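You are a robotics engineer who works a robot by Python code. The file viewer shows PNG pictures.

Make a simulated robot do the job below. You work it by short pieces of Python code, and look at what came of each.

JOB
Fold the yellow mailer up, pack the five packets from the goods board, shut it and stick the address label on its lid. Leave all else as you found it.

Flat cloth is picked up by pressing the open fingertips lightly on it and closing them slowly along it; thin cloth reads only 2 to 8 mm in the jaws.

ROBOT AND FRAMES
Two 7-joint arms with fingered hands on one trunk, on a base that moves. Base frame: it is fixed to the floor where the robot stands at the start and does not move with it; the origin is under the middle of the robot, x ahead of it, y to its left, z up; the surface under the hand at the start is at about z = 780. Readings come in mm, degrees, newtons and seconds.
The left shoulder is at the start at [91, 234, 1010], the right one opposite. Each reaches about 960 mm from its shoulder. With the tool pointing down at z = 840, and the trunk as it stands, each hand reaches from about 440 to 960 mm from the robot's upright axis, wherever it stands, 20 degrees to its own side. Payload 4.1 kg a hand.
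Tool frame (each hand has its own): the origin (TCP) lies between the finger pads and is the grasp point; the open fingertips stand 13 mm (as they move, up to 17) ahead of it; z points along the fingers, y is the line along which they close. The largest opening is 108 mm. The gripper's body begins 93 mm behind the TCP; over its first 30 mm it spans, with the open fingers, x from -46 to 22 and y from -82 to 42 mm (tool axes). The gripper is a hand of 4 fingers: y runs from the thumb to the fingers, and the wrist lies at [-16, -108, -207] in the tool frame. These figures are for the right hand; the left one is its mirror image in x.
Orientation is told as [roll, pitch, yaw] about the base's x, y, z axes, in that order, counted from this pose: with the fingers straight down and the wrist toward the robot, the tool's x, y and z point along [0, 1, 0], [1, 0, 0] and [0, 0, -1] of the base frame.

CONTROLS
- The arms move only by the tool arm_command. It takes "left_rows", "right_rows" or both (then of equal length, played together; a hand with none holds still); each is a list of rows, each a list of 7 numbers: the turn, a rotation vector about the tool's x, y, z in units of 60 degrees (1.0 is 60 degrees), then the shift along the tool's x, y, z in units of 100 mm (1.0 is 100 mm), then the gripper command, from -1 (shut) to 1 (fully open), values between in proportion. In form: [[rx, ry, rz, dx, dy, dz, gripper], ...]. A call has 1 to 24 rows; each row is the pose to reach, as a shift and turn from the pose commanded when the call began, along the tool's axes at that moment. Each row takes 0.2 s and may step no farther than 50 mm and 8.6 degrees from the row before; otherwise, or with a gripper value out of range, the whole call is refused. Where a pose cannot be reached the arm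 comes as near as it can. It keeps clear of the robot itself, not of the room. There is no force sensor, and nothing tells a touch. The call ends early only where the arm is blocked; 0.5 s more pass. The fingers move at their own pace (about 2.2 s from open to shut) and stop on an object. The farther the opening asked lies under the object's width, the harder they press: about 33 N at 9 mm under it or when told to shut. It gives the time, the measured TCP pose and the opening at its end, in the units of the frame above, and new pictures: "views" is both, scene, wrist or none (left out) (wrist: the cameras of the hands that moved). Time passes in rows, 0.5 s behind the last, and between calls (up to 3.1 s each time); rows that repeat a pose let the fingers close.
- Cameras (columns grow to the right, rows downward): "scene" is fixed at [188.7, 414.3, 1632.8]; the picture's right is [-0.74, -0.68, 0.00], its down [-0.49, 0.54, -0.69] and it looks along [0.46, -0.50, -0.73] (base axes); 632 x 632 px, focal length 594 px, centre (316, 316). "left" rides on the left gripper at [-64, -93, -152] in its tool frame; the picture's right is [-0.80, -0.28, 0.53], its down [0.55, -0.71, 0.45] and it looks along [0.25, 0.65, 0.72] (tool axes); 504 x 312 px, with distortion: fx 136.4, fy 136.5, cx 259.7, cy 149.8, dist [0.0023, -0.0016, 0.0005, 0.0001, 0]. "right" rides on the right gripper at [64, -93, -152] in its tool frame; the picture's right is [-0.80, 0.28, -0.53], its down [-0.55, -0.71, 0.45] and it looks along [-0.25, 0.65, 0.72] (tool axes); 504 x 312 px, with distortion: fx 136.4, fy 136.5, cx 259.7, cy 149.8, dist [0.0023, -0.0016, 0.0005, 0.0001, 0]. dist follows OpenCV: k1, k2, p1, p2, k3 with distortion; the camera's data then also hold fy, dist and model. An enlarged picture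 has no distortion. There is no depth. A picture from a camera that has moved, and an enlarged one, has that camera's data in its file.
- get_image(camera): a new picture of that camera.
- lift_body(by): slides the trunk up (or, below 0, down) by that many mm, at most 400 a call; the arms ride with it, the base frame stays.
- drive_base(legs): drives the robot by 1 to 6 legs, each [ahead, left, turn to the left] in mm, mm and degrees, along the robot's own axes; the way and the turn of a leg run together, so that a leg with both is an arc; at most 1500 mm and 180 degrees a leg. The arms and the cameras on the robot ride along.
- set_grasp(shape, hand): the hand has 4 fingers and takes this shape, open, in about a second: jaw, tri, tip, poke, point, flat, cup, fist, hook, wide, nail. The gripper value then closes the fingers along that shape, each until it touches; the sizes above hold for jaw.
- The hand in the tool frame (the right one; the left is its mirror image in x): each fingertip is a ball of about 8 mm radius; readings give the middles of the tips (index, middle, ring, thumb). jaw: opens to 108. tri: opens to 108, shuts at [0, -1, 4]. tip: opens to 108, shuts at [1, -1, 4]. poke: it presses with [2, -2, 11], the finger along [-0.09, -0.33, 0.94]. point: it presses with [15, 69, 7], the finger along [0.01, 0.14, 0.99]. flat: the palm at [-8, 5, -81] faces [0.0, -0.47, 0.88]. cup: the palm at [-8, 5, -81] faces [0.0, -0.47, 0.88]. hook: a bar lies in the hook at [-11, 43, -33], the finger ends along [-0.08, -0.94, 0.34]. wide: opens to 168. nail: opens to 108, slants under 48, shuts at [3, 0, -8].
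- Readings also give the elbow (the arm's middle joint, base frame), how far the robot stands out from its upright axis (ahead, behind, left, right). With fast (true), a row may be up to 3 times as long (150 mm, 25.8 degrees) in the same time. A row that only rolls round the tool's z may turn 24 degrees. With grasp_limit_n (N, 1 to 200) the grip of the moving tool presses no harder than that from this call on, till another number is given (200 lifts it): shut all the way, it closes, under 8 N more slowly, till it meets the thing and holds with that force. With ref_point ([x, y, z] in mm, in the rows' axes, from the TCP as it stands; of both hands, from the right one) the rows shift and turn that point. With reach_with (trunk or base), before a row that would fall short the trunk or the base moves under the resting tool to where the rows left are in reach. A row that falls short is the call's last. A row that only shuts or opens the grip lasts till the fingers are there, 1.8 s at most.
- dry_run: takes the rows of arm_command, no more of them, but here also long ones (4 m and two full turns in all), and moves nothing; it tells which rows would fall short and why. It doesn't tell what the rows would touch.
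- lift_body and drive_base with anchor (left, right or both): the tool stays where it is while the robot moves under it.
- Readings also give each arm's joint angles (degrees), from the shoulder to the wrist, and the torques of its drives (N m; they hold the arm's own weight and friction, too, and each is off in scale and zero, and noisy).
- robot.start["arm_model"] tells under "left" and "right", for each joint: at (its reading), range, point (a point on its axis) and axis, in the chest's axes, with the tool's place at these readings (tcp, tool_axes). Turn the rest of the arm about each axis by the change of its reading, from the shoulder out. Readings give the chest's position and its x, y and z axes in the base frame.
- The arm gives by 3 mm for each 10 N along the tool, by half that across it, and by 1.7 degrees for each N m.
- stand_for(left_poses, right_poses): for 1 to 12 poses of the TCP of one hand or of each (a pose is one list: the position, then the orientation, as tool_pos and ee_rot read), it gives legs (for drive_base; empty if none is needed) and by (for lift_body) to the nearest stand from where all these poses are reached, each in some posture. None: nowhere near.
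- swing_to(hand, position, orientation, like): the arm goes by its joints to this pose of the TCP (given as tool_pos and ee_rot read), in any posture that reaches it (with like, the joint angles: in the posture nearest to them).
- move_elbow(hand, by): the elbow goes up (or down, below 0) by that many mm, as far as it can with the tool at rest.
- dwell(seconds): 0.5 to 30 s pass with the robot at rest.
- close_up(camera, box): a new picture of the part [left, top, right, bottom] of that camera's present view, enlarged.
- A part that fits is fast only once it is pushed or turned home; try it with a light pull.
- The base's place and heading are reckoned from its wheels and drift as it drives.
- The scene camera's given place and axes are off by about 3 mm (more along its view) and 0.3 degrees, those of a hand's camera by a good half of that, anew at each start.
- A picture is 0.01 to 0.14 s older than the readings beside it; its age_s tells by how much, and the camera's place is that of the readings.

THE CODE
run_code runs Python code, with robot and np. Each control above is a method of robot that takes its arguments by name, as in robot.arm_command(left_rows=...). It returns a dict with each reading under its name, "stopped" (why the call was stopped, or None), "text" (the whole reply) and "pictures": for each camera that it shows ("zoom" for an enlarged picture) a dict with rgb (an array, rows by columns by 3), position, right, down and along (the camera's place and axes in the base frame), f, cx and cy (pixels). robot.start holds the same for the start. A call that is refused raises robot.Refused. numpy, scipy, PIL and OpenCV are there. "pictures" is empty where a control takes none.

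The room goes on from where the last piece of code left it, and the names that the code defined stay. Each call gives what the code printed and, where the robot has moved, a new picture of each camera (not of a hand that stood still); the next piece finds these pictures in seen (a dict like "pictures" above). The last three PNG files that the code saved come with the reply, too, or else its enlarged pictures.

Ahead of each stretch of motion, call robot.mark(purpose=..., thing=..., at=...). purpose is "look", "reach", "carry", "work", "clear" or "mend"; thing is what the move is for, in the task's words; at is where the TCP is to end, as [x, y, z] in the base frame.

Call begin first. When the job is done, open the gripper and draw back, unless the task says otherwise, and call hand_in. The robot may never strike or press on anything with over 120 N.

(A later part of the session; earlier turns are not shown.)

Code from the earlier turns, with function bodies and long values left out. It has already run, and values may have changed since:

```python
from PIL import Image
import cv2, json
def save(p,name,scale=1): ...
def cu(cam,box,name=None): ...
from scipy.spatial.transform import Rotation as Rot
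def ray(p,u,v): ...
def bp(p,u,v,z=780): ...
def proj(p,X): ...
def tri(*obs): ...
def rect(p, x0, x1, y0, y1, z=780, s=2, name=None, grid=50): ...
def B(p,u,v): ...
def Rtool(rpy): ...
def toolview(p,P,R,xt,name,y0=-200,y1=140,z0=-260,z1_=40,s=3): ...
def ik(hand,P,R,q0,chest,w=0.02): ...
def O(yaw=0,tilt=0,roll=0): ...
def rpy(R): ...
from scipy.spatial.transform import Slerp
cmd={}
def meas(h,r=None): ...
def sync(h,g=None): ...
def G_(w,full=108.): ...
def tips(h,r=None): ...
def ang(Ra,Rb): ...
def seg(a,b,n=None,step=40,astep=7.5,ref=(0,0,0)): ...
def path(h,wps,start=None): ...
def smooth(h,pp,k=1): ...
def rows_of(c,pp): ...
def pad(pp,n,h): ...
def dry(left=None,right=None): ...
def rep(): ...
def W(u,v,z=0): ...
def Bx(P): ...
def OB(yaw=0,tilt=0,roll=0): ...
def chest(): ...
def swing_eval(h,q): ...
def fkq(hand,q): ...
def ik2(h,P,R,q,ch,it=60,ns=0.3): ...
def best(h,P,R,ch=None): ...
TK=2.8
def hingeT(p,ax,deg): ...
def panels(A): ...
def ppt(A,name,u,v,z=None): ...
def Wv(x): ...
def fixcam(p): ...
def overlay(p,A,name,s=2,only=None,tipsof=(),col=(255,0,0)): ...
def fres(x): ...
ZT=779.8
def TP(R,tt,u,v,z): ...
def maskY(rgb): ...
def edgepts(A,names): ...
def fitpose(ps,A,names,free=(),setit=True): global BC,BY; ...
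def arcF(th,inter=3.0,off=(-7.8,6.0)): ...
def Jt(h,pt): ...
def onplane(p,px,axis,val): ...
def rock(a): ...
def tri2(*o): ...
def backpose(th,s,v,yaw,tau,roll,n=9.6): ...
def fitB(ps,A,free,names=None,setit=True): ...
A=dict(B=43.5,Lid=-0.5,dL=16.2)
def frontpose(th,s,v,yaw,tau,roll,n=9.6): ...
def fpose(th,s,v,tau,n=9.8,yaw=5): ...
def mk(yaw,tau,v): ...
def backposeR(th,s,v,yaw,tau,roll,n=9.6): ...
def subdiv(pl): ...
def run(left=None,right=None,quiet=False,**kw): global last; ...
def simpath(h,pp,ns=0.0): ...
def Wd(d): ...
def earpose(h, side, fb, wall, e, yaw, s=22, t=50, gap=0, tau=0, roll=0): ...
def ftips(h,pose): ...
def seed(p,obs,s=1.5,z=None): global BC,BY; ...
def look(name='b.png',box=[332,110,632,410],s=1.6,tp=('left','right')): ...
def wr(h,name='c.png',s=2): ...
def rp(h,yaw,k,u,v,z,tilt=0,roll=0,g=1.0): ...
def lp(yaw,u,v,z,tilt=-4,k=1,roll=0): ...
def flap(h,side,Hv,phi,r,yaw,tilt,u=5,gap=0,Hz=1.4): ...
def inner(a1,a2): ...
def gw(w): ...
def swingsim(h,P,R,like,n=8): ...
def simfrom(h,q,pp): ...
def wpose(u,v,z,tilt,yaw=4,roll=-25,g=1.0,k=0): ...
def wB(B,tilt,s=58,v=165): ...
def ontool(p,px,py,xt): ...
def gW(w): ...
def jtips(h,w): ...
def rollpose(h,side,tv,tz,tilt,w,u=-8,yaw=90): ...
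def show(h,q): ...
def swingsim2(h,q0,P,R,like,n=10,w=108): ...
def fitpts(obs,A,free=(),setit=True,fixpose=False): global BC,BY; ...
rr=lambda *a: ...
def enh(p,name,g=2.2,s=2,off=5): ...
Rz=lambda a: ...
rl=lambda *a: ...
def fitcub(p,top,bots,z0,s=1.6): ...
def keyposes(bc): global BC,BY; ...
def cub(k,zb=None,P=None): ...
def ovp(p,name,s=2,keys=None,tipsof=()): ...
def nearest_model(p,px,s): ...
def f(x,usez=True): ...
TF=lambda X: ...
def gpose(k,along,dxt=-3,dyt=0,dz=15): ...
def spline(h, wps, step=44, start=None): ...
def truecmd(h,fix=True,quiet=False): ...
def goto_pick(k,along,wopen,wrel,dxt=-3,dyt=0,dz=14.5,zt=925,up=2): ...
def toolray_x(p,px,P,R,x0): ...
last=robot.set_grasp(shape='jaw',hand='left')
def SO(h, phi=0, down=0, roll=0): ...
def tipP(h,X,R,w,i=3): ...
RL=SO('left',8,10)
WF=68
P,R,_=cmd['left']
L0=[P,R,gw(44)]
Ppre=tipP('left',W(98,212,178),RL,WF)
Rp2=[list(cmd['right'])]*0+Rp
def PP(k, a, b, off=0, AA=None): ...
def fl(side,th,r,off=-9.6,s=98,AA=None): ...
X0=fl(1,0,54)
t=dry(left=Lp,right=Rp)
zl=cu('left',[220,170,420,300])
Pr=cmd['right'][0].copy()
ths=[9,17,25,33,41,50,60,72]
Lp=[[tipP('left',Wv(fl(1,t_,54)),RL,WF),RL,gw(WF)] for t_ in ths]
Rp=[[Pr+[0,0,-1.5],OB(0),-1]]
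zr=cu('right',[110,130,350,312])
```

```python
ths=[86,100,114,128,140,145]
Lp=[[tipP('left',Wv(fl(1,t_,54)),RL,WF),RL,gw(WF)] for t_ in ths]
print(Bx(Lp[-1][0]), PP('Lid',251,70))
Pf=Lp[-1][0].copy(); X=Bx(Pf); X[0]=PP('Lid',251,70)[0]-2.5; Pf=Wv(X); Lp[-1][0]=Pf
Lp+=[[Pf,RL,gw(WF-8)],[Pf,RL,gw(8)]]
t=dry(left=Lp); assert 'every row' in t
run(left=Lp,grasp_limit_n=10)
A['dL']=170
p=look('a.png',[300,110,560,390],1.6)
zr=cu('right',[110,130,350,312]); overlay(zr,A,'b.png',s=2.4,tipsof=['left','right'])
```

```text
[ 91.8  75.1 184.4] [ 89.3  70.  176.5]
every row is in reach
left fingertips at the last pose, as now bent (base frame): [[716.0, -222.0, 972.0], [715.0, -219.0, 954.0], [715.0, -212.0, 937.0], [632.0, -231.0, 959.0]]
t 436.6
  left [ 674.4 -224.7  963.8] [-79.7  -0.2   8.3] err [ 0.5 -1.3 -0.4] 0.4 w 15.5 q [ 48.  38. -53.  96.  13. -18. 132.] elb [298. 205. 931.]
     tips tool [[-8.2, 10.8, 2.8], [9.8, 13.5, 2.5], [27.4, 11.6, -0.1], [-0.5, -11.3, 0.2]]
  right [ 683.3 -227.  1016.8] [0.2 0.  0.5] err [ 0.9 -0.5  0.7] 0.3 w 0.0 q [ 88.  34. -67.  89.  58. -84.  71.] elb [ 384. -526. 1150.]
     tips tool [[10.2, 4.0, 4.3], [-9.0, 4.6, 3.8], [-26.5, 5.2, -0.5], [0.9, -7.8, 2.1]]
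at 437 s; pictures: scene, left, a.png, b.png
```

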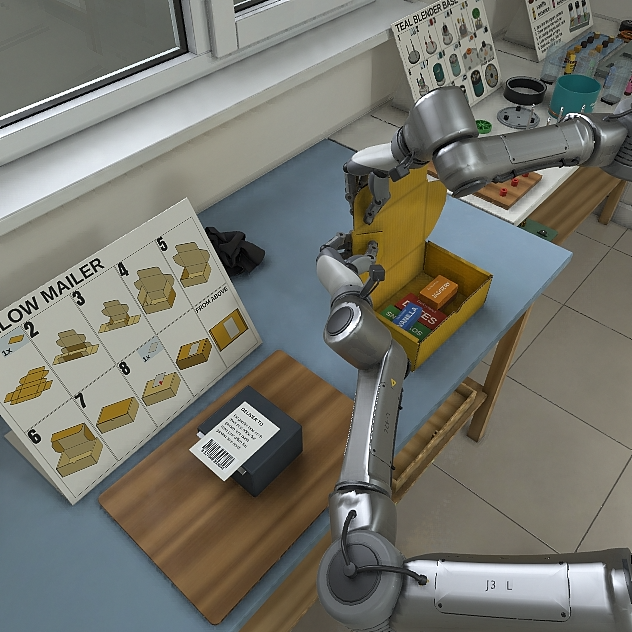

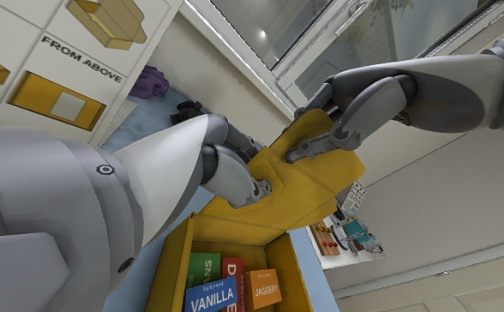

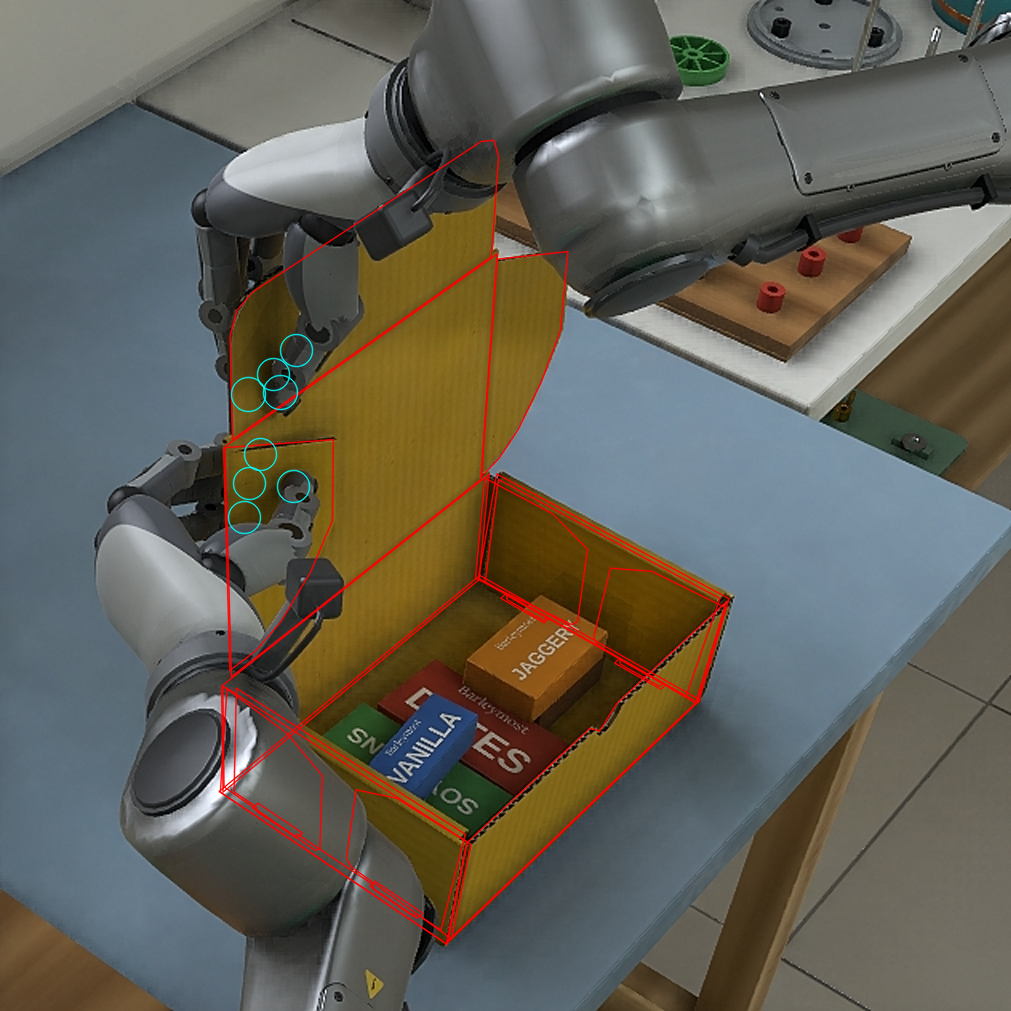

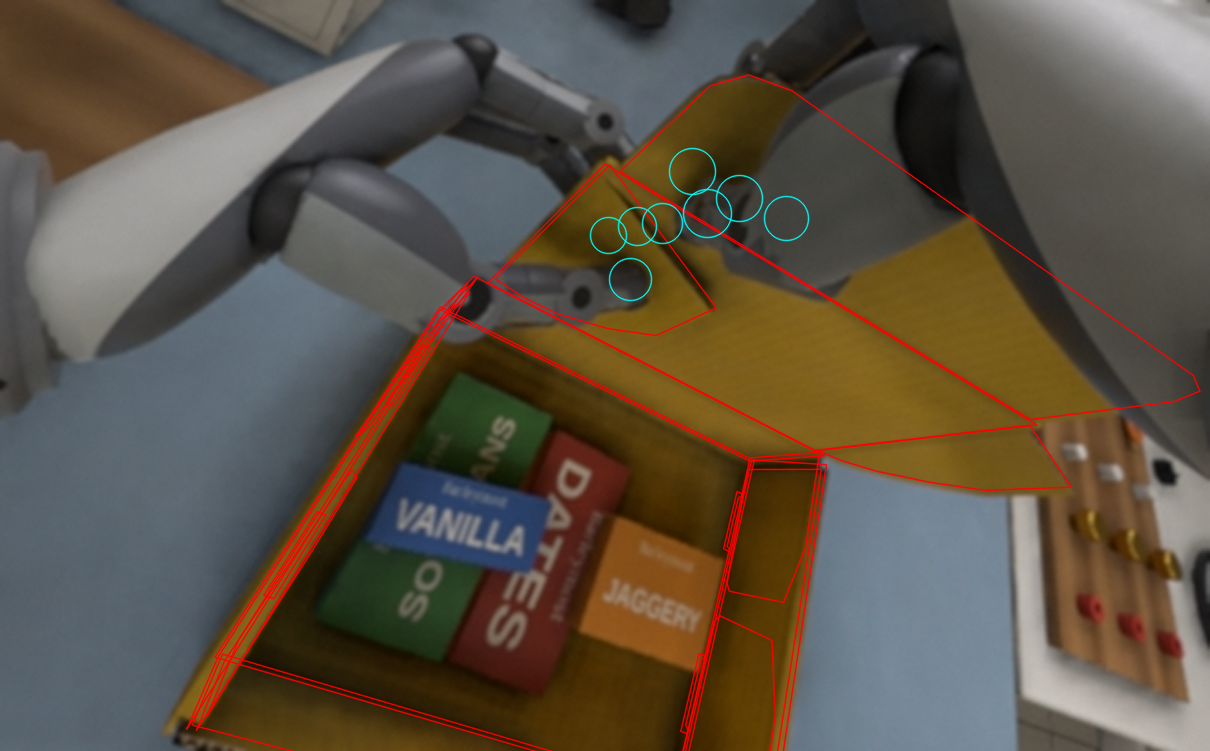

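```python
RR=SO('right',8,10); WF=68
PL,_,_=cmd['left']; PR,RR0,_=cmd['right']
L0=[PL,RL,gw(WF)]; R0=[PR+[0,0,0],RR0,gw(56)]
SL=Slerp([0,1],Rot.from_matrix([RL,OB(0)])); SR=Slerp([0,1],Rot.from_matrix([OB(0),RR]))
Lp=[[tipP('left',Wv(fl(1,t_,54)),RL,WF),RL,gw(WF)] for t_ in (130,112,96,84,72)]
PLh=Wv(PP('T',312.5,-66))+[1.5,0,0]
Lp+=spline('left',[(W(88,160,215),SL(0.25).as_matrix(),gw(64),20),(W(95,150,262),SL(0.7).as_matrix(),gw(60),25),(W(97,100,268),OB(0),gw(56),25),(W(97,-40,258),None,gw(50),20),(PLh,OB(0),gw(34))],start=Lp[-1])
Xs=fl(-1,-13,54); PRs=tipP('right',Wv(Xs),RR,WF); Ppre=tipP('right',Wv(Xs+[2,-25,0]),RR,WF)
Rp=spline('right',[(W(97,45,262),None,None,15),(W(98,-130,268),SR(0.08).as_matrix(),gw(60),30),(W(128,-215,250),SR(0.5).as_matrix(),gw(64),30),(Ppre+[0,0,12],SR(0.95).as_matrix(),gw(WF),15),(PRs,RR,gw(WF))],start=R0)
print(len(Lp),len(Rp))
n=max(len(Lp),len(Rp))
for a_,b_ in zip(pad(Lp,n,'left'),pad(Rp,n,'right')):
    X=Bx(a_[0]+jtips('left',(a_[2]+1)*54)@a_[1].T); Y=Bx(b_[0]+jtips('right',(b_[2]+1)*54)@b_[1].T)
    cl=a_[0]+a_[1]@[-64,-93,-152]; cr=b_[0]+b_[1]@[64,-93,-152]
    print(X[0].round(0),X[2].round(0),X[3].round(0),'|',Y[0].round(0),Y[2].round(0),Y[3].round(0),'cam',np.linalg.norm(cl-cr).round(0))
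print(simpath('left',Lp)[::3]); print(simpath('right',Rp)[::3])
t=dry(left=Lp,right=Rp)
```

```text
20 16
[125.  87. 193.] [124.  97. 158.] [ 42.  79. 181.] | [132.  48. 257.] [133.  11. 261.] [ 61.  36. 259.] cam 179.0
[119. 103. 194.] [118. 113. 158.] [ 36.  95. 181.] | [133.   6. 260.] [133. -31. 263.] [ 61.  -6. 261.] cam 225.0
[118. 118. 194.] [117. 128. 158.] [ 35. 110. 181.] | [134. -35. 262.] [134. -73. 264.] [ 61. -47. 262.] cam 275.0
[120. 129. 194.] [119. 140. 158.] [ 37. 121. 181.] | [135. -77. 263.] [ 135. -114.  264.] [ 60. -89. 264.] cam 326.0
[124. 140. 193.] [123. 150. 158.] [ 41. 132. 181.] | [ 137. -116.  264.] [ 137. -154.  263.] [  62. -128.  263.] cam 378.0
[125. 146. 204.] [124. 161. 170.] [ 44. 141. 192.] | [ 144. -142.  263.] [ 143. -178.  257.] [  67. -152.  260.] cam 407.0
[127. 152. 216.] [126. 171. 185.] [ 47. 149. 204.] | [ 151. -163.  260.] [ 150. -198.  249.] [  74. -172.  255.] cam 431.0
[128. 153. 227.] [127. 176. 199.] [ 50. 153. 216.] | [ 158. -181.  257.] [ 157. -215.  242.] [  80. -189.  250.] cam 449.0
[129. 151. 235.] [128. 178. 210.] [ 51. 154. 224.] | [ 164. -194.  253.] [ 163. -226.  234.] [  85. -200.  245.] cam 460.0
[130. 148. 243.] [129. 179. 222.] [ 53. 153. 234.] | [ 171. -200.  246.] [ 169. -230.  223.] [  91. -204.  236.] cam 462.0
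[131. 144. 251.] [130. 177. 234.] [ 55. 151. 243.] | [ 177. -201.  236.] [ 175. -227.  209.] [  96. -203.  225.] cam 457.0
[132. 138. 257.] [131. 173. 244.] [ 56. 147. 251.] | [ 183. -197.  225.] [ 181. -220.  195.] [ 102. -197.  213.] cam 447.0
[132. 128. 262.] [132. 164. 254.] [ 58. 138. 258.] | [ 189. -193.  213.] [ 187. -212.  181.] [ 107. -190.  201.] cam 433.0
[133. 111. 264.] [132. 148. 261.] [ 60. 122. 262.] | [ 192. -191.  206.] [ 191. -205.  171.] [ 109. -185.  193.] cam 412.0
[132.  88. 263.] [133. 125. 266.] [ 61.  99. 264.] | [ 194. -176.  193.] [ 193. -187.  157.] [ 112. -168.  180.] cam 368.0
[131.  50. 261.] [132.  87. 265.] [ 62.  62. 263.] | [ 194. -165.  187.] [ 192. -175.  151.] [ 111. -157.  175.] cam 322.0
[130.   7. 258.] [131.  44. 262.] [ 63.  18. 259.] | [ 194. -165.  187.] [ 192. -175.  151.] [ 111. -157.  175.] cam 283.0
[129. -37. 254.] [130.  -0. 258.] [ 64. -25. 256.] | [ 194. -165.  187.] [ 192. -175.  151.] [ 111. -157.  175.] cam 245.0
[124. -65. 242.] [124. -28. 246.] [ 69. -54. 243.] | [ 194. -165.  187.] [ 192. -175.  151.] [ 111. -157.  175.] cam 216.0
[121. -75. 234.] [121. -38. 238.] [ 71. -64. 235.] | [ 194. -165.  187.] [ 192. -175.  151.] [ 111. -157.  175.] cam 203.0
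[[  48.   39.  -53.   97.   14.  -18.  132.    0.  298.  215.  928.]
 [  46.   45.  -53.   99.   16.  -15.  132.    0.  282.  249.  940.]
 [  65.   57.  -72.  103.   28.  -18.  130.    0.  306.  281. 1067.]
 [  96.   59.  -98.  104.   54.  -26.  114.    0.  325.  242. 1223.]
 [ 114.   49. -109.   98.   77.  -40.   93.    0.  335.  155. 1310.]
 [ 120.   30. -110.   84.   88.  -55.   82.    0.  353.   28. 1325.]
 [ 118.   13. -107.   66.   92.  -58.   80.    0.  358.  -77. 1284.]]
[[  88.   39.  -65.   91.   60.  -85.   69.    0.  387. -549. 1162.]
 [  81.   54.  -59.   97.   65.  -78.   62.    0.  341. -648. 1153.]
 [  70.   63.  -50.   93.   76.  -63.   55.    0.  292. -711. 1125.]
 [  60.   64.  -41.   85.   92.  -49.   47.    0.  268. -730. 1083.]
 [  50.   57.  -31.   78.  106.  -39.   38.    0.  265. -718. 1017.]
 [  44.   50.  -25.   77.  113.  -34.   33.    0.  264. -695.  966.]]
every row is in reach
left fingertips at the last pose, as now bent (base frame): [[695.0, -372.0, 1015.0], [697.0, -354.0, 1015.0], [695.0, -337.0, 1018.0], [673.0, -365.0, 1017.0]]
right fingertips at the last pose, as now bent (base frame): [[745.0, -457.0, 968.0], [745.0, -460.0, 950.0], [744.0, -467.0, 933.0], [732.0, -459.0, 960.0]]
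at 437 s; pictures: scene
```

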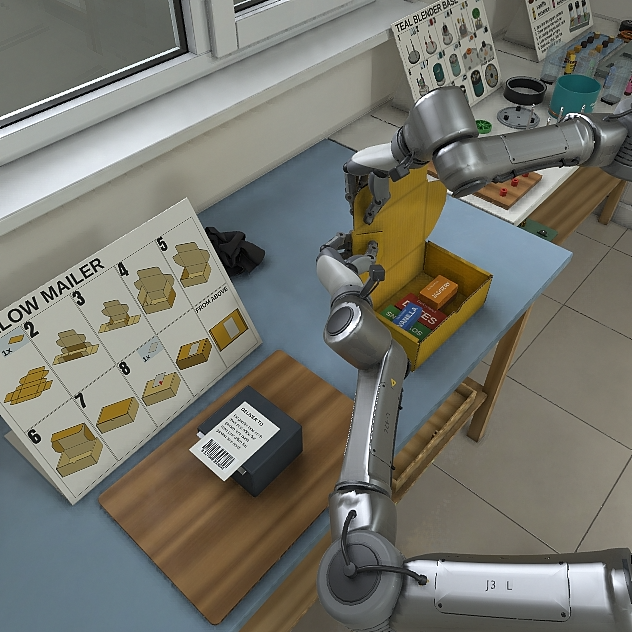

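```python
robot.mark(purpose='reach',thing='tuck flap and right dust flap of the mailer',at=PLh.round(0).tolist())
run(left=[L0],right=[R0],quiet=True,grasp_limit_n=200)
print(last['left_gripper_width'],last['left_fingertips'],last['right_gripper_width'],last['right_fingertips'])
assert last['left_gripper_width']>55 and last['right_gripper_width']>45
run(left=Lp,right=Rp)
A['dL']=88
p=look('a.png',[300,110,560,390],1.6)
zl=robot.get_image(camera='left')['pictures']['left']; overlay(zl,A,'b.png',s=2.4,tipsof=['left','right'])
zr=robot.get_image(camera='right')['pictures']['right']; overlay(zr,A,'c.png',s=2.4,tipsof=['left','right'])
```

```text
67.2 [[-7.2, 42.6, 4.4], [9.7, 41.9, 4.0], [27.1, 42.6, 0.5], [4.0, -42.9, 2.1]] 55.2 [[8.5, 36.1, 3.8], [-9.1, 35.6, 4.0], [-29.0, 35.3, -0.1], [-3.3, -35.9, 1.9]]
t 444.3
  left [ 685.5 -363.9 1016.8] [0.1 0.  0.4] err [ 1.5  0.6 -0.8] 0.2 w 34.1 q [ 117.   13. -107.   66.   91.  -59.   81.] elb [ 355.  -85. 1282.]
     tips tool [[-9.0, 23.6, 4.1], [10.2, 24.9, 3.5], [26.8, 25.0, -0.3], [2.1, -24.9, 3.7]]
  right [ 740.2 -462.5  958.4] [80.1  0.1 -7.7] err [ 0.2  0.  -0.4] 0.2 w 67.0 q [ 45.  49. -25.  76. 112. -34.  33.] elb [ 260. -692.  969.]
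     tips tool [[8.9, 40.9, 4.2], [-9.6, 40.8, 3.8], [-27.7, 41.7, 0.2], [-3.7, -41.5, 3.5]]
at 444 s; pictures: scene, right, left, a.png, b.png, c.png
```

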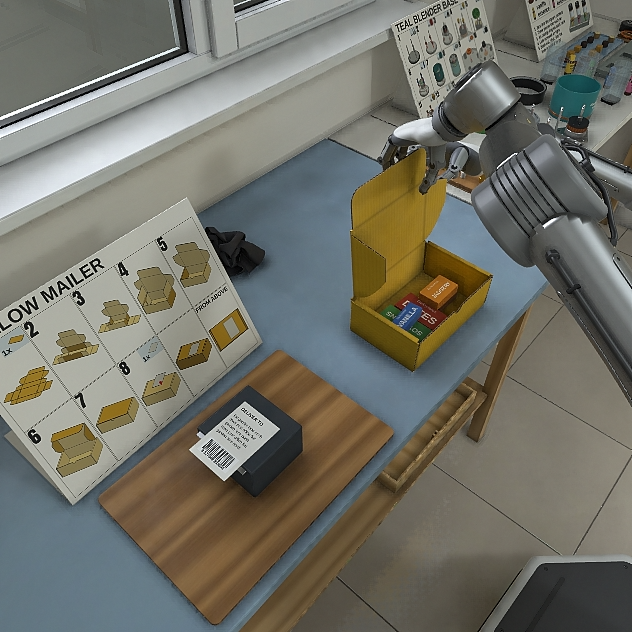

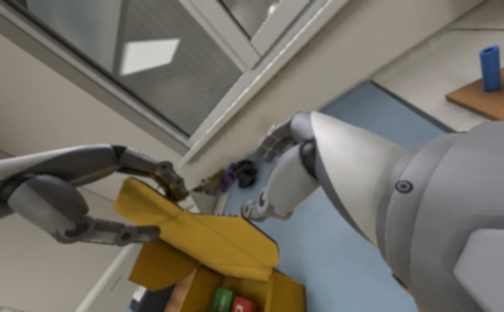

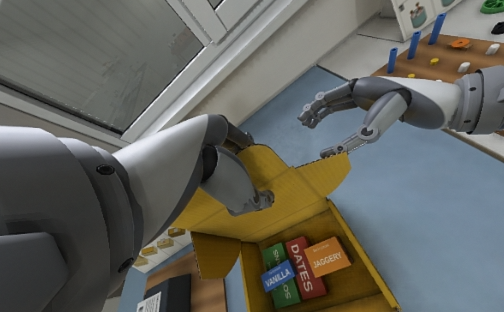

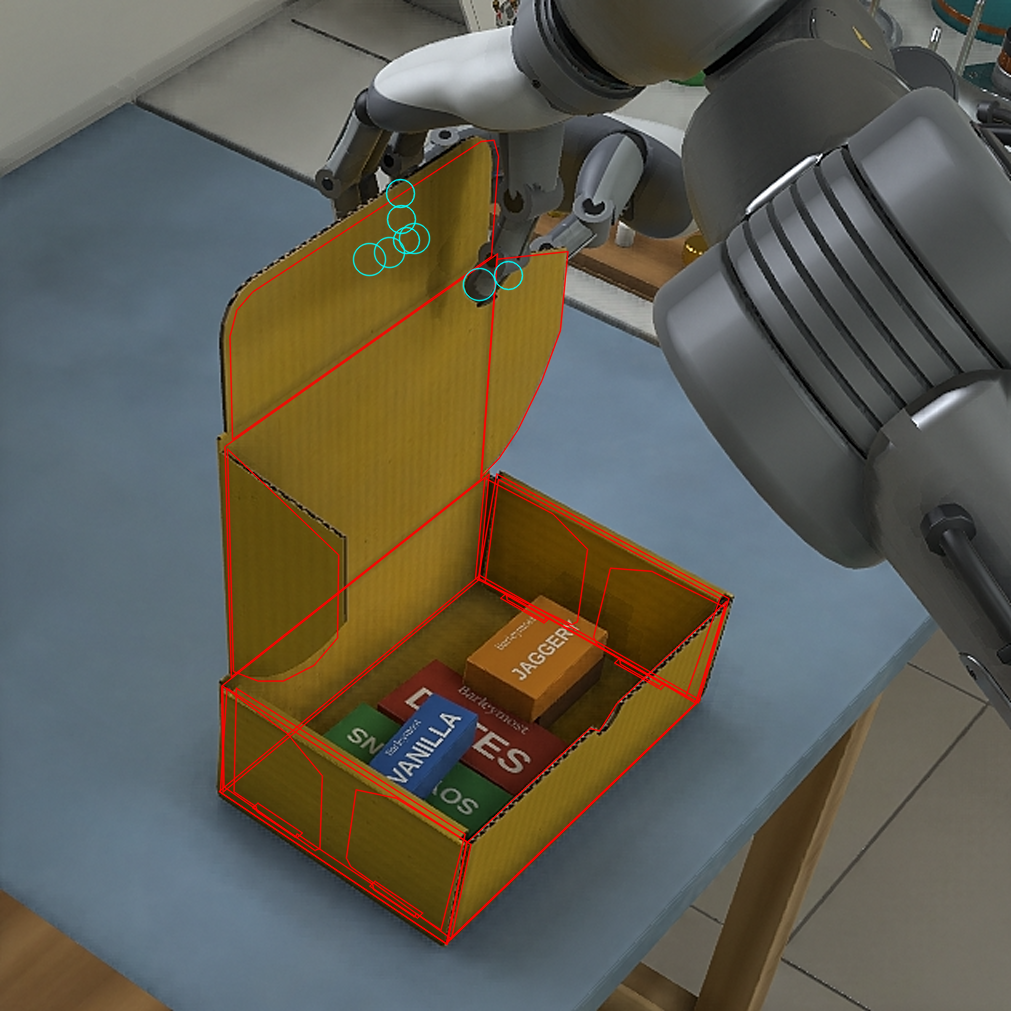

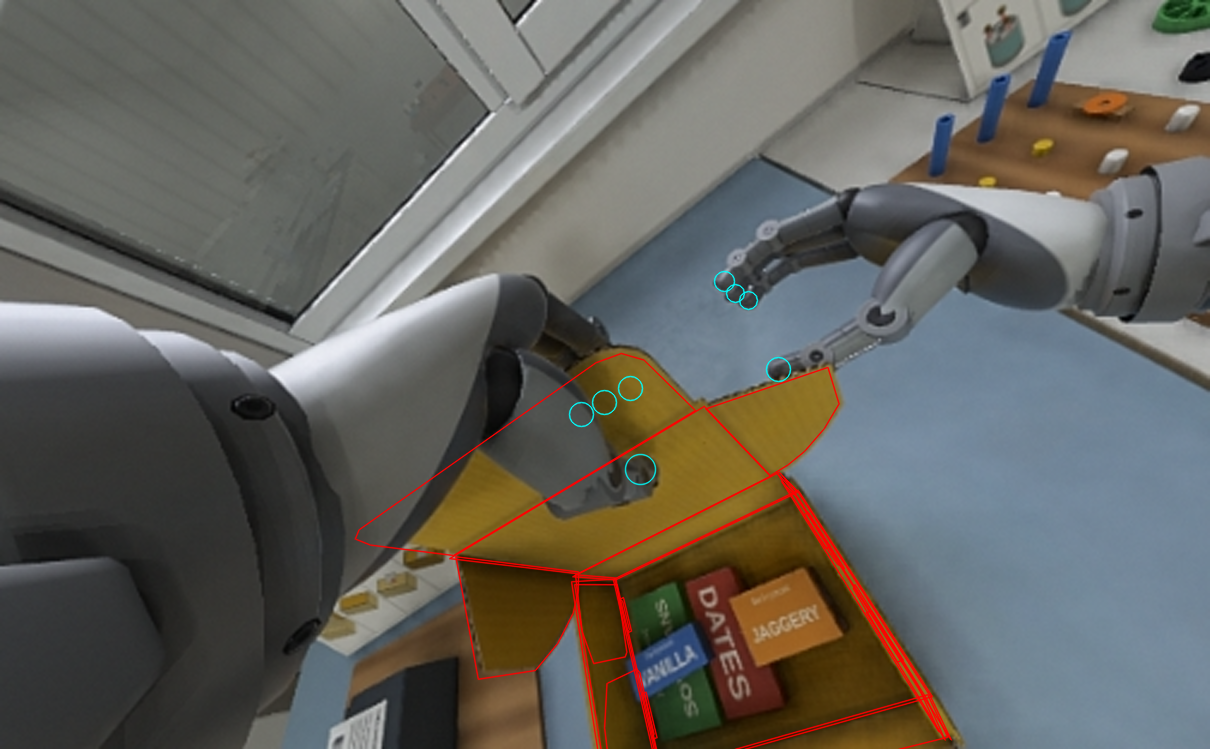

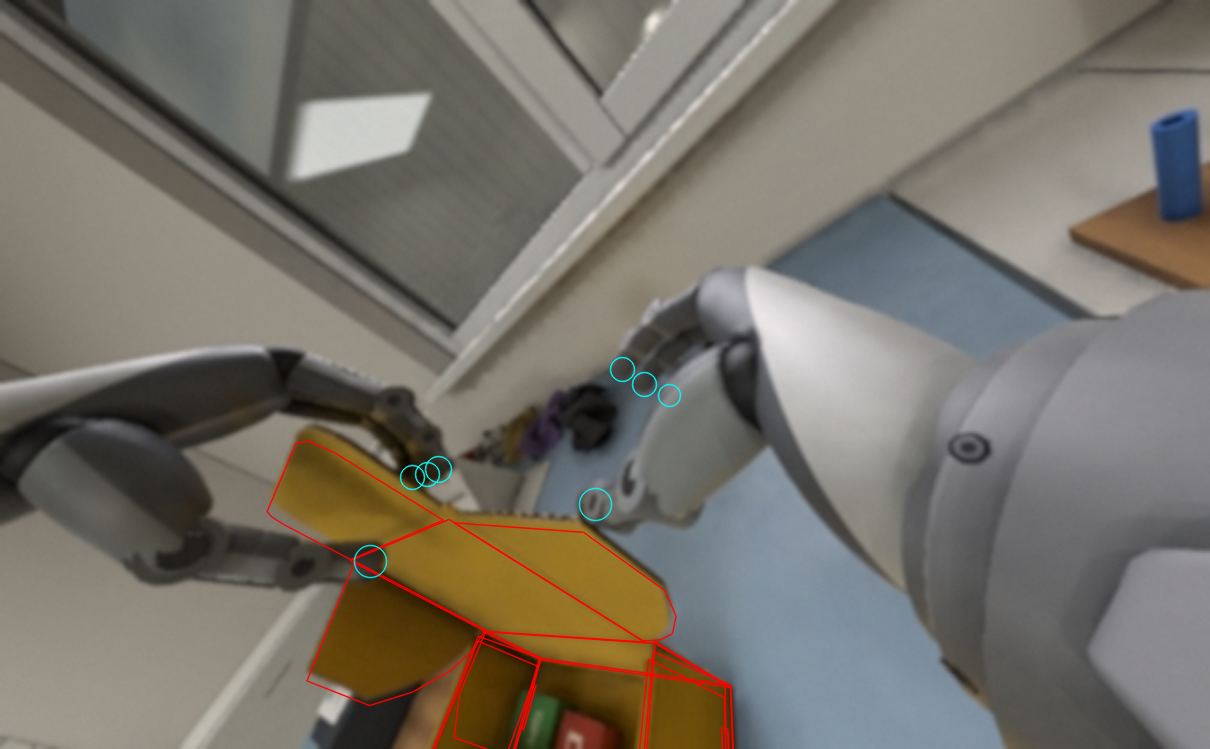

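```python
A2=dict(A)
fitpts([(p,'dL',(265.3,175.2),(345,537),1.6),(p,'Lid',(296,107.4),(222,437),1.6),(p,'F',(-152,115),(465,842),1.6),(p,'dR',(265.3,-175.2),(567,250),1.6)],A2,['dL','B'],setit=False,fixpose=True)
PLh=cmd['left'][0].copy()
run(left=[[PLh,OB(0),-1]],quiet=True); print(last['left_gripper_width'],last['left_fingertips'])
PLh=Wv(PP('T',312.5,-66))+[0,0,-1.5]
ths=[-4,5,13,21,29,37,46,57,70]
Rp=[[tipP('right',Wv(fl(-1,t_,54)),RR,WF),RR,gw(WF)] for t_ in ths]
robot.mark(purpose='work',thing='right dust flap of the mailer',at=tipP('right',Wv(fl(-1,145,54)),RR,WF).round(0).tolist())
run(left=[[PLh,OB(0),-1]],right=Rp)
A['dL']=95; A['dR']=70
p=look('a.png',[300,110,560,390],1.6)
zl=cu('left',[170,120,400,312]); overlay(zl,A,'b.png',s=2.4,tipsof=['left','right'])
```

```text
pose [ 587.4 -298.9    0.1] {'dL': 97.9, 'B': 85.5}
[[1.4, 1.3], [-1.5, 2.7], [1.4, 0.8], [-1.9, -0.3]]
0.2 [[-9.0, 3.2, 3.7], [7.3, 4.4, 2.7], [28.3, 3.8, -0.2], [-0.7, -9.3, 3.5]]
t 449.2
  left [ 682.1 -364.3 1015.7] [0.1 0.2 0.1] err [-0.4  0.2 -0.4] 0.3 w 0.2 q [ 117.   13. -107.   66.   91.  -58.   82.] elb [ 359.  -84. 1283.]
     tips tool [[-8.9, 1.1, 4.9], [10.1, 3.1, 3.4], [27.1, 4.7, 0.1], [-1.0, -10.0, 3.6]]
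  right [ 673.2 -440.8  964.1] [80.1  0.1 -7.6] err [ 2.  -0.9 -0.8] 0.2 w 67.8 q [ 39.  60. -33.  97. 105. -20.  50.] elb [ 209. -745.  985.]
     tips tool [[8.9, 40.9, 4.2], [-9.6, 40.8, 3.8], [-27.7, 41.7, 0.2], [-4.9, -42.6, 3.2]]
at 449 s; pictures: scene, right, left, a.png, b.png
```

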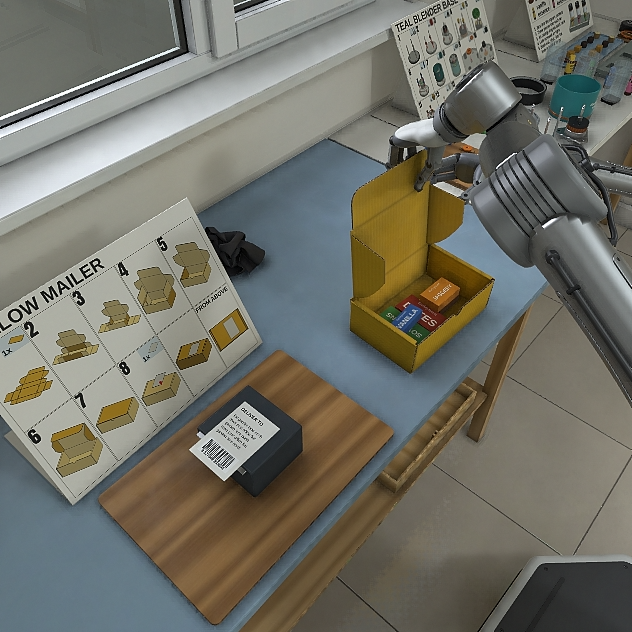

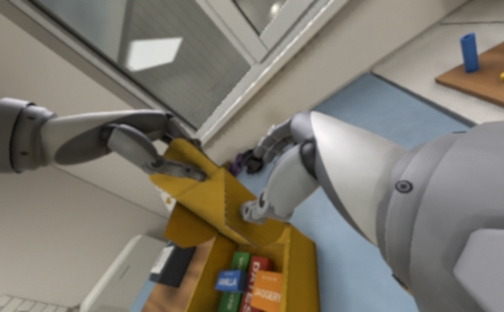

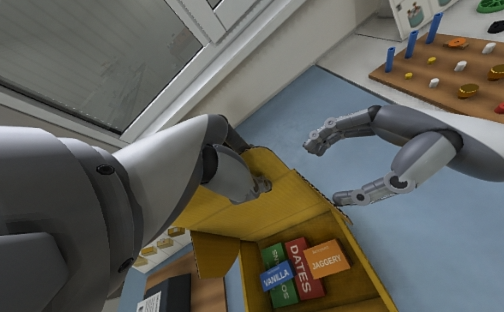

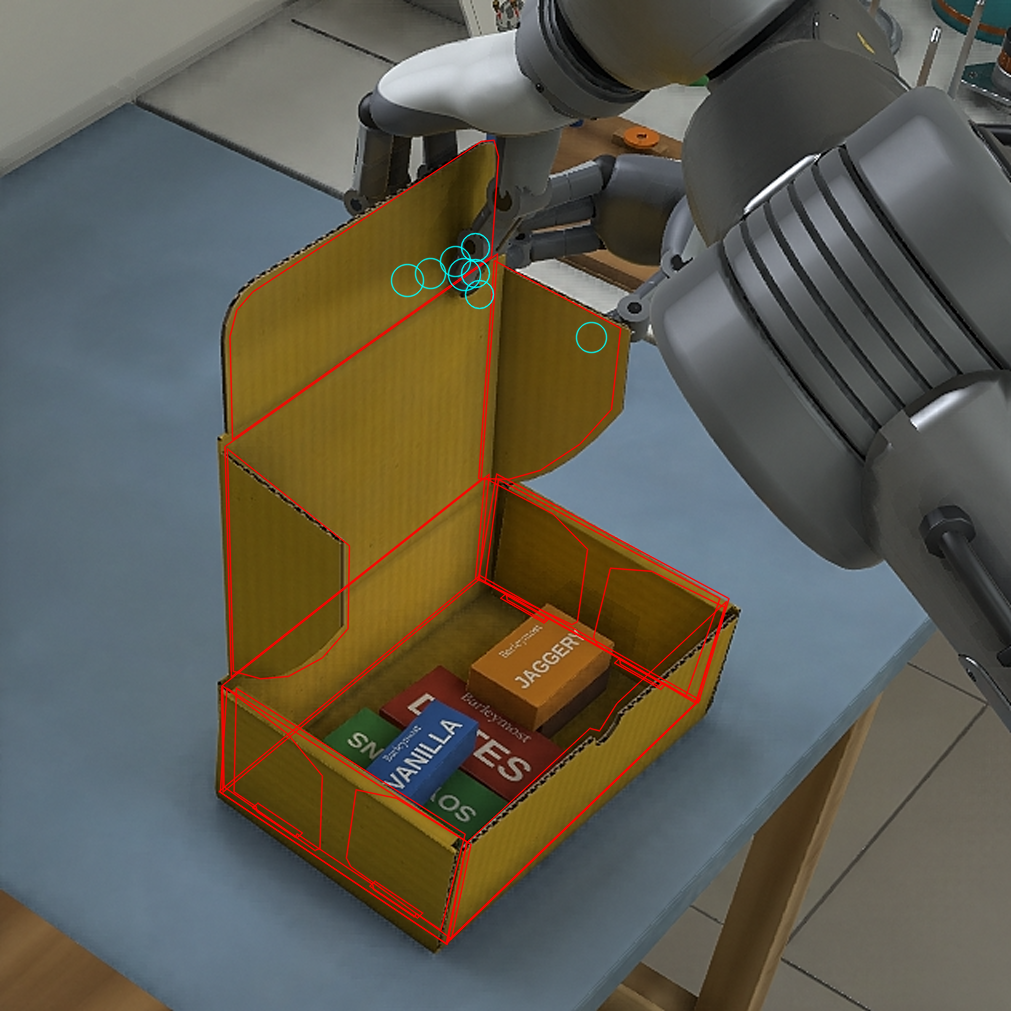

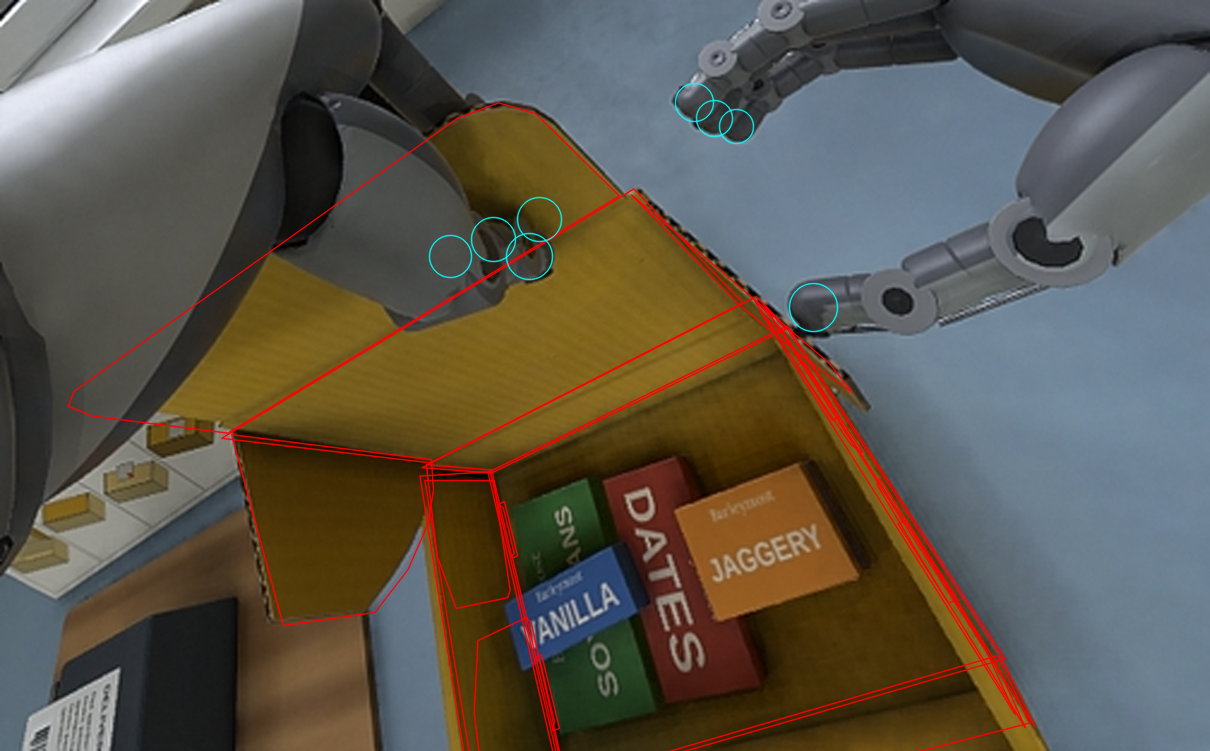

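```python
pz=cu('scene',[335,140,515,385]); Image.fromarray(cv2.resize(pz['rgb'],None,fx=2,fy=2,interpolation=cv2.INTER_CUBIC)).save('a.png'); print(pz['rgb'].shape)
```

```text
(632, 632, 3)
at 449 s; pictures: a.png
```

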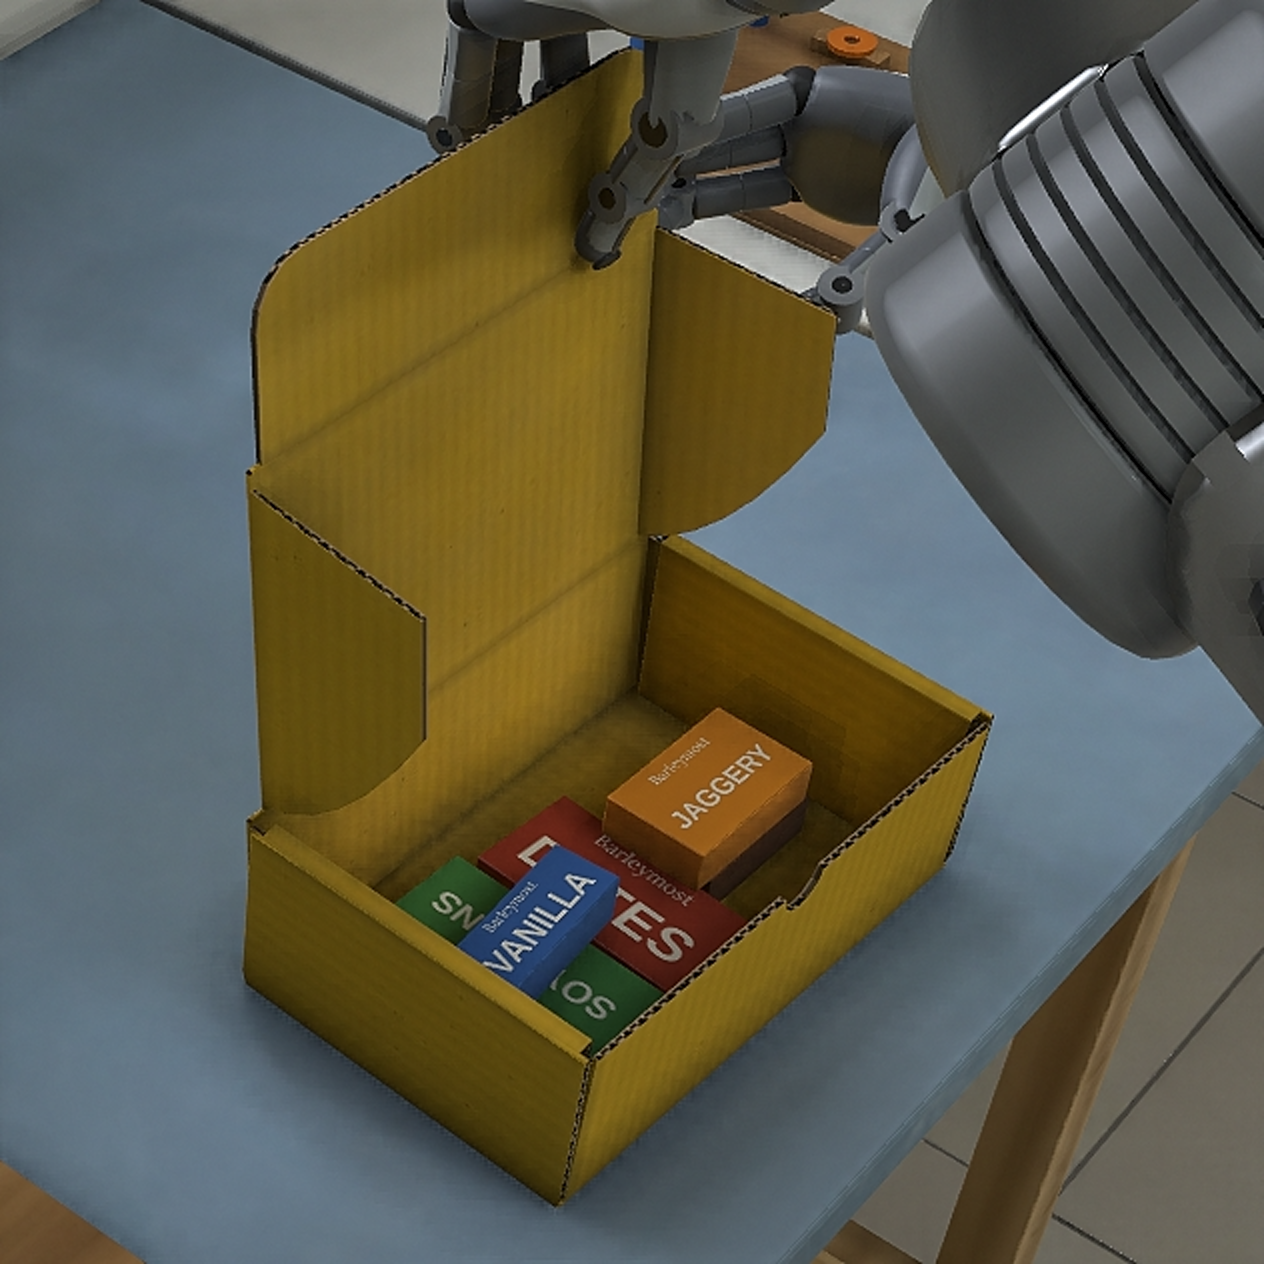

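```python
obs=[(pz,'F',(-152,115),(593,1060),2),(pz,'F',(-152,-115),(987,722),2),(pz,'B',(152,115),(252,820),2),(pz,'Lid',(296,107.4),(250,470),2),(pz,'Lid',(296,-107.4),(656,210),2),
(pz,'dR',(265.3,-175.2),(837,316),2),(pz,'dL',(265.3,175.2),(426,618),2),(pz,'dL',(215.5,175.4),(426,738),2),(pz,'dR',(215.5,-175.4),(827,430),2),(pz,'oL',(-75,117.3,0),(557,1205),2),(pz,'oL',(75,117.3,0),(244,980),2),
(zl,'dL',(265.3,175.2),(272,622),2.4),(zl,'Lid',(296,-107.4),(638,190),2.4)]
fitpts(obs,A,['dL','dR','B','Lid'])
overlay(pz,A,'a.png',s=1.6,tipsof=['left','right'])
overlay(zl,A,'b.png',s=2,tipsof=['left','right'])
print(Bx(tips('left')).round(1),PP('T',308,-66), Bx(tips('right')).round(1), fl(-1,A['dR'],54))
```

```text
pose [ 583.9 -296.8   -1.9] {'dL': 95.2, 'dR': 69.2, 'B': 87.4, 'Lid': -4.5}
[[0.4, -0.8], [-0.1, 0.2], [0.2, 1.0], [-0.8, 1.6], [-0.5, -0.0], [-0.1, -0.8], [-0.7, 0.3], [0.0, 0.7], [-0.1, 0.6], [0.4, -0.2], [0.1, -0.9], [0.8, -0.9], [1.3, 1.3]]
[[101.8 -73.  231. ]
 [103.2 -54.  232.5]
 [104.2 -36.9 235.8]
 [ 90.5 -65.5 232.3]] [ 98.  -66.  232.8] [[ 135.4 -139.3  192.3]
 [ 134.9 -142.9  174.1]
 [ 135.1 -149.6  156.9]
 [  51.9 -134.4  179. ]] [  44.3 -134.4  182.1]
at 449 s; pictures: a.png, b.png
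```

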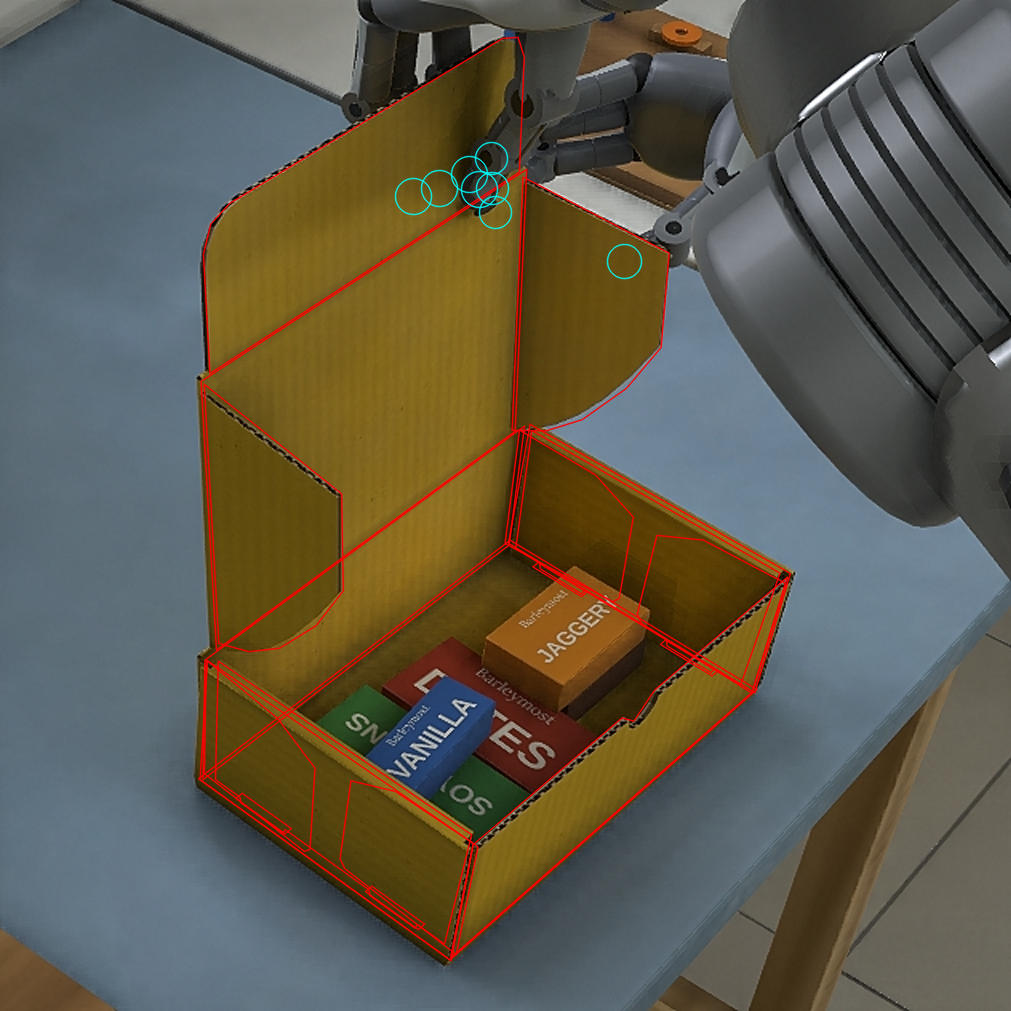

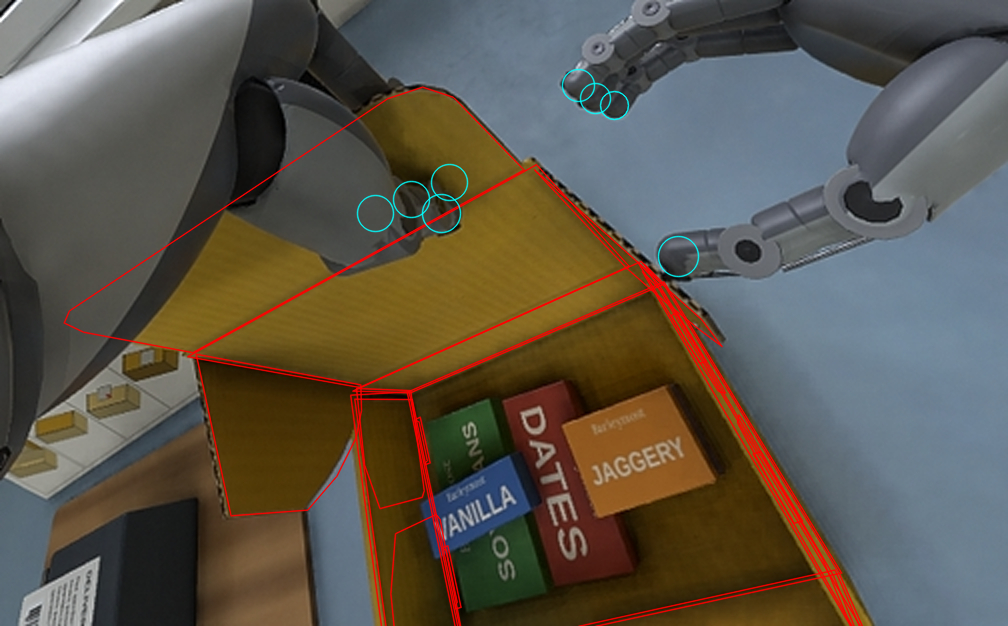

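```python
zp=cu('left',[250,225,365,312]); enh(zp,'a.png',1.6,2.4)
```

```text
at 449 s; pictures: a.png
```

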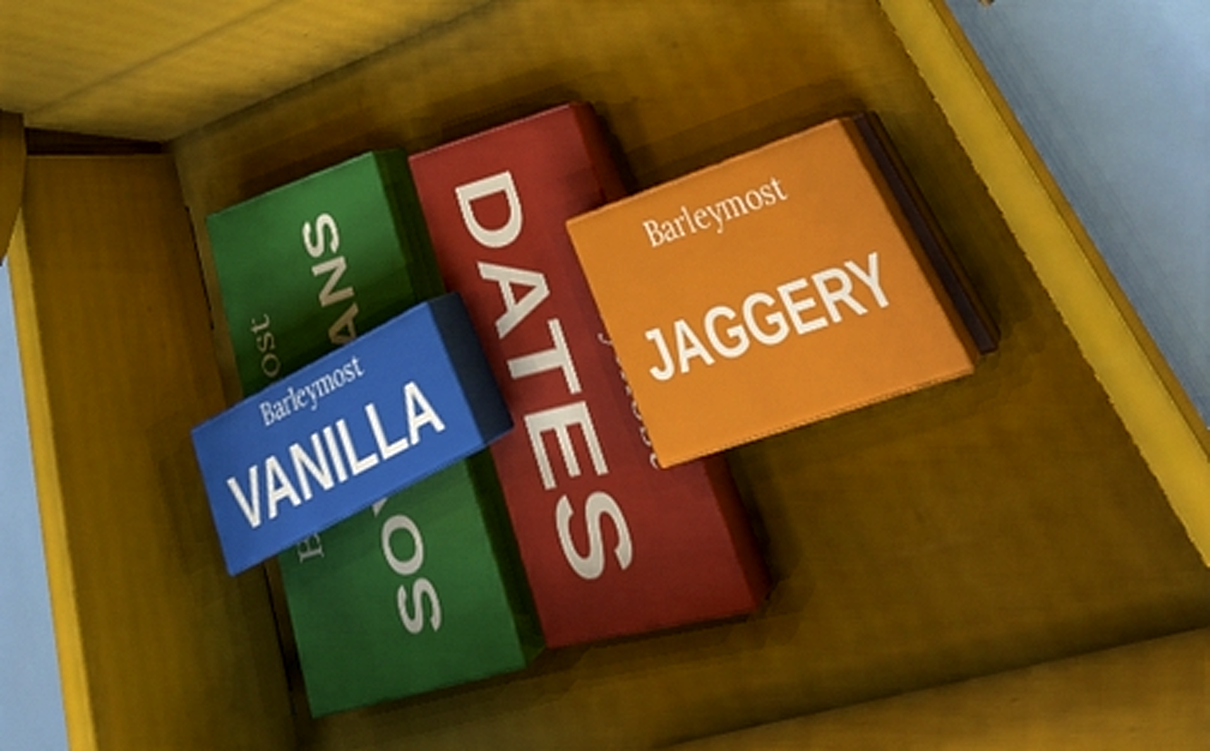

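```python
for n,px,z in [('jag',(838,118),41),('jag',(974,371),41),('jagL',(567,221),41),('coc',(862,113),23),('coc',(989,351),23),('van',(191,432),51),('van',(231,575),51),('vanR',(427,301),51),('soy',(208,216),29),('soy',(313,717),29),('ridgeR in',(880,0),83),('ridgeR in',(1205,565),83),('floorL',(172,148),4),('floorL',(300,720),4)]:
    print(n,Bx(bp(zp,px[0]/2.4,px[1]/2.4,ZT+z)).round(1))
```

```text
jag [ 18.6 -87.5  41. ]
jag [-26.4 -87.8  41. ]
jagL [ 17.7 -18.2  41. ]
coc [ 18.3 -90.6  23. ]
coc [-26.1 -90.2  23. ]
van [ 3.5 92.9 51. ]
van [-23.3  89.5  51. ]
vanR [12.3 19.1 51. ]
soy [46.6 87.7 29. ]
soy [-52.4  89.3  29. ]
ridgeR in [  33.1 -111.7   83. ]
ridgeR in [ -49.9 -111.1   83. ]
floorL [ 69.5 110.8   4. ]
floorL [-56.8 108.7   4. ]
at 449 s; pictures: none, as the robot has not moved
```

```python
RR=SO('right',7,10)
ths=[83,98,113,128,140,145]
Rp=[[tipP('right',Wv(fl(-1,t_,53,s=100)),RR,WF),RR,gw(WF)] for t_ in ths]
X=Bx(Rp[-1][0]); print(X,PP('Lid',253,-70)); X[0]=PP('Lid',253,-70)[0]-1.5; Pf=Wv(X); Rp[-1][0]=Pf
Rp+=[[Pf,RR,gw(WF-8)],[Pf,RR,-1]]
t=dry(right=Rp); assert 'every row' in t
run(right=Rp,grasp_limit_n=28)
A['dR']=172
p=look('a.png',[300,110,560,390],1.6)
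zl=cu('left',[170,120,400,312]); overlay(zl,A,'b.png',s=2.4,tipsof=['left','right'])
```

```text
[ 94.5 -75.2 187.4] [ 91.2 -70.  178.2]
every row is in reach
right fingertips at the last pose, as now bent (base frame): [[712.0, -375.0, 976.0], [712.0, -379.0, 957.0], [712.0, -386.0, 940.0], [629.0, -366.0, 962.0]]
t 453.7
  left [ 682.1 -364.5 1016. ] [0.1 0.1 0.2] err [-0.4 -0.  -0.1] 0.1 w 0.2 q [ 117.   13. -107.   66.   90.  -58.   82.] elb [ 354.  -84. 1283.]
     tips tool [[-10.0, 2.7, 4.3], [10.1, 3.1, 3.4], [26.2, 3.6, 0.9], [-1.0, -10.0, 3.6]]
  right [ 671.7 -375.2  968.4] [80.1  0.  -8.9] err [ 0.7 -0.2  1.2] 0.1 w 24.7 q [ 39.  54. -38. 102.  67. -16.  83.] elb [ 226. -717.  957.]
     tips tool [[9.4, 11.7, 5.6], [-10.7, 11.0, 4.2], [-28.2, 11.0, 0.6], [-4.6, -36.9, 3.4]]
at 454 s; pictures: scene, right, a.png, b.png
```

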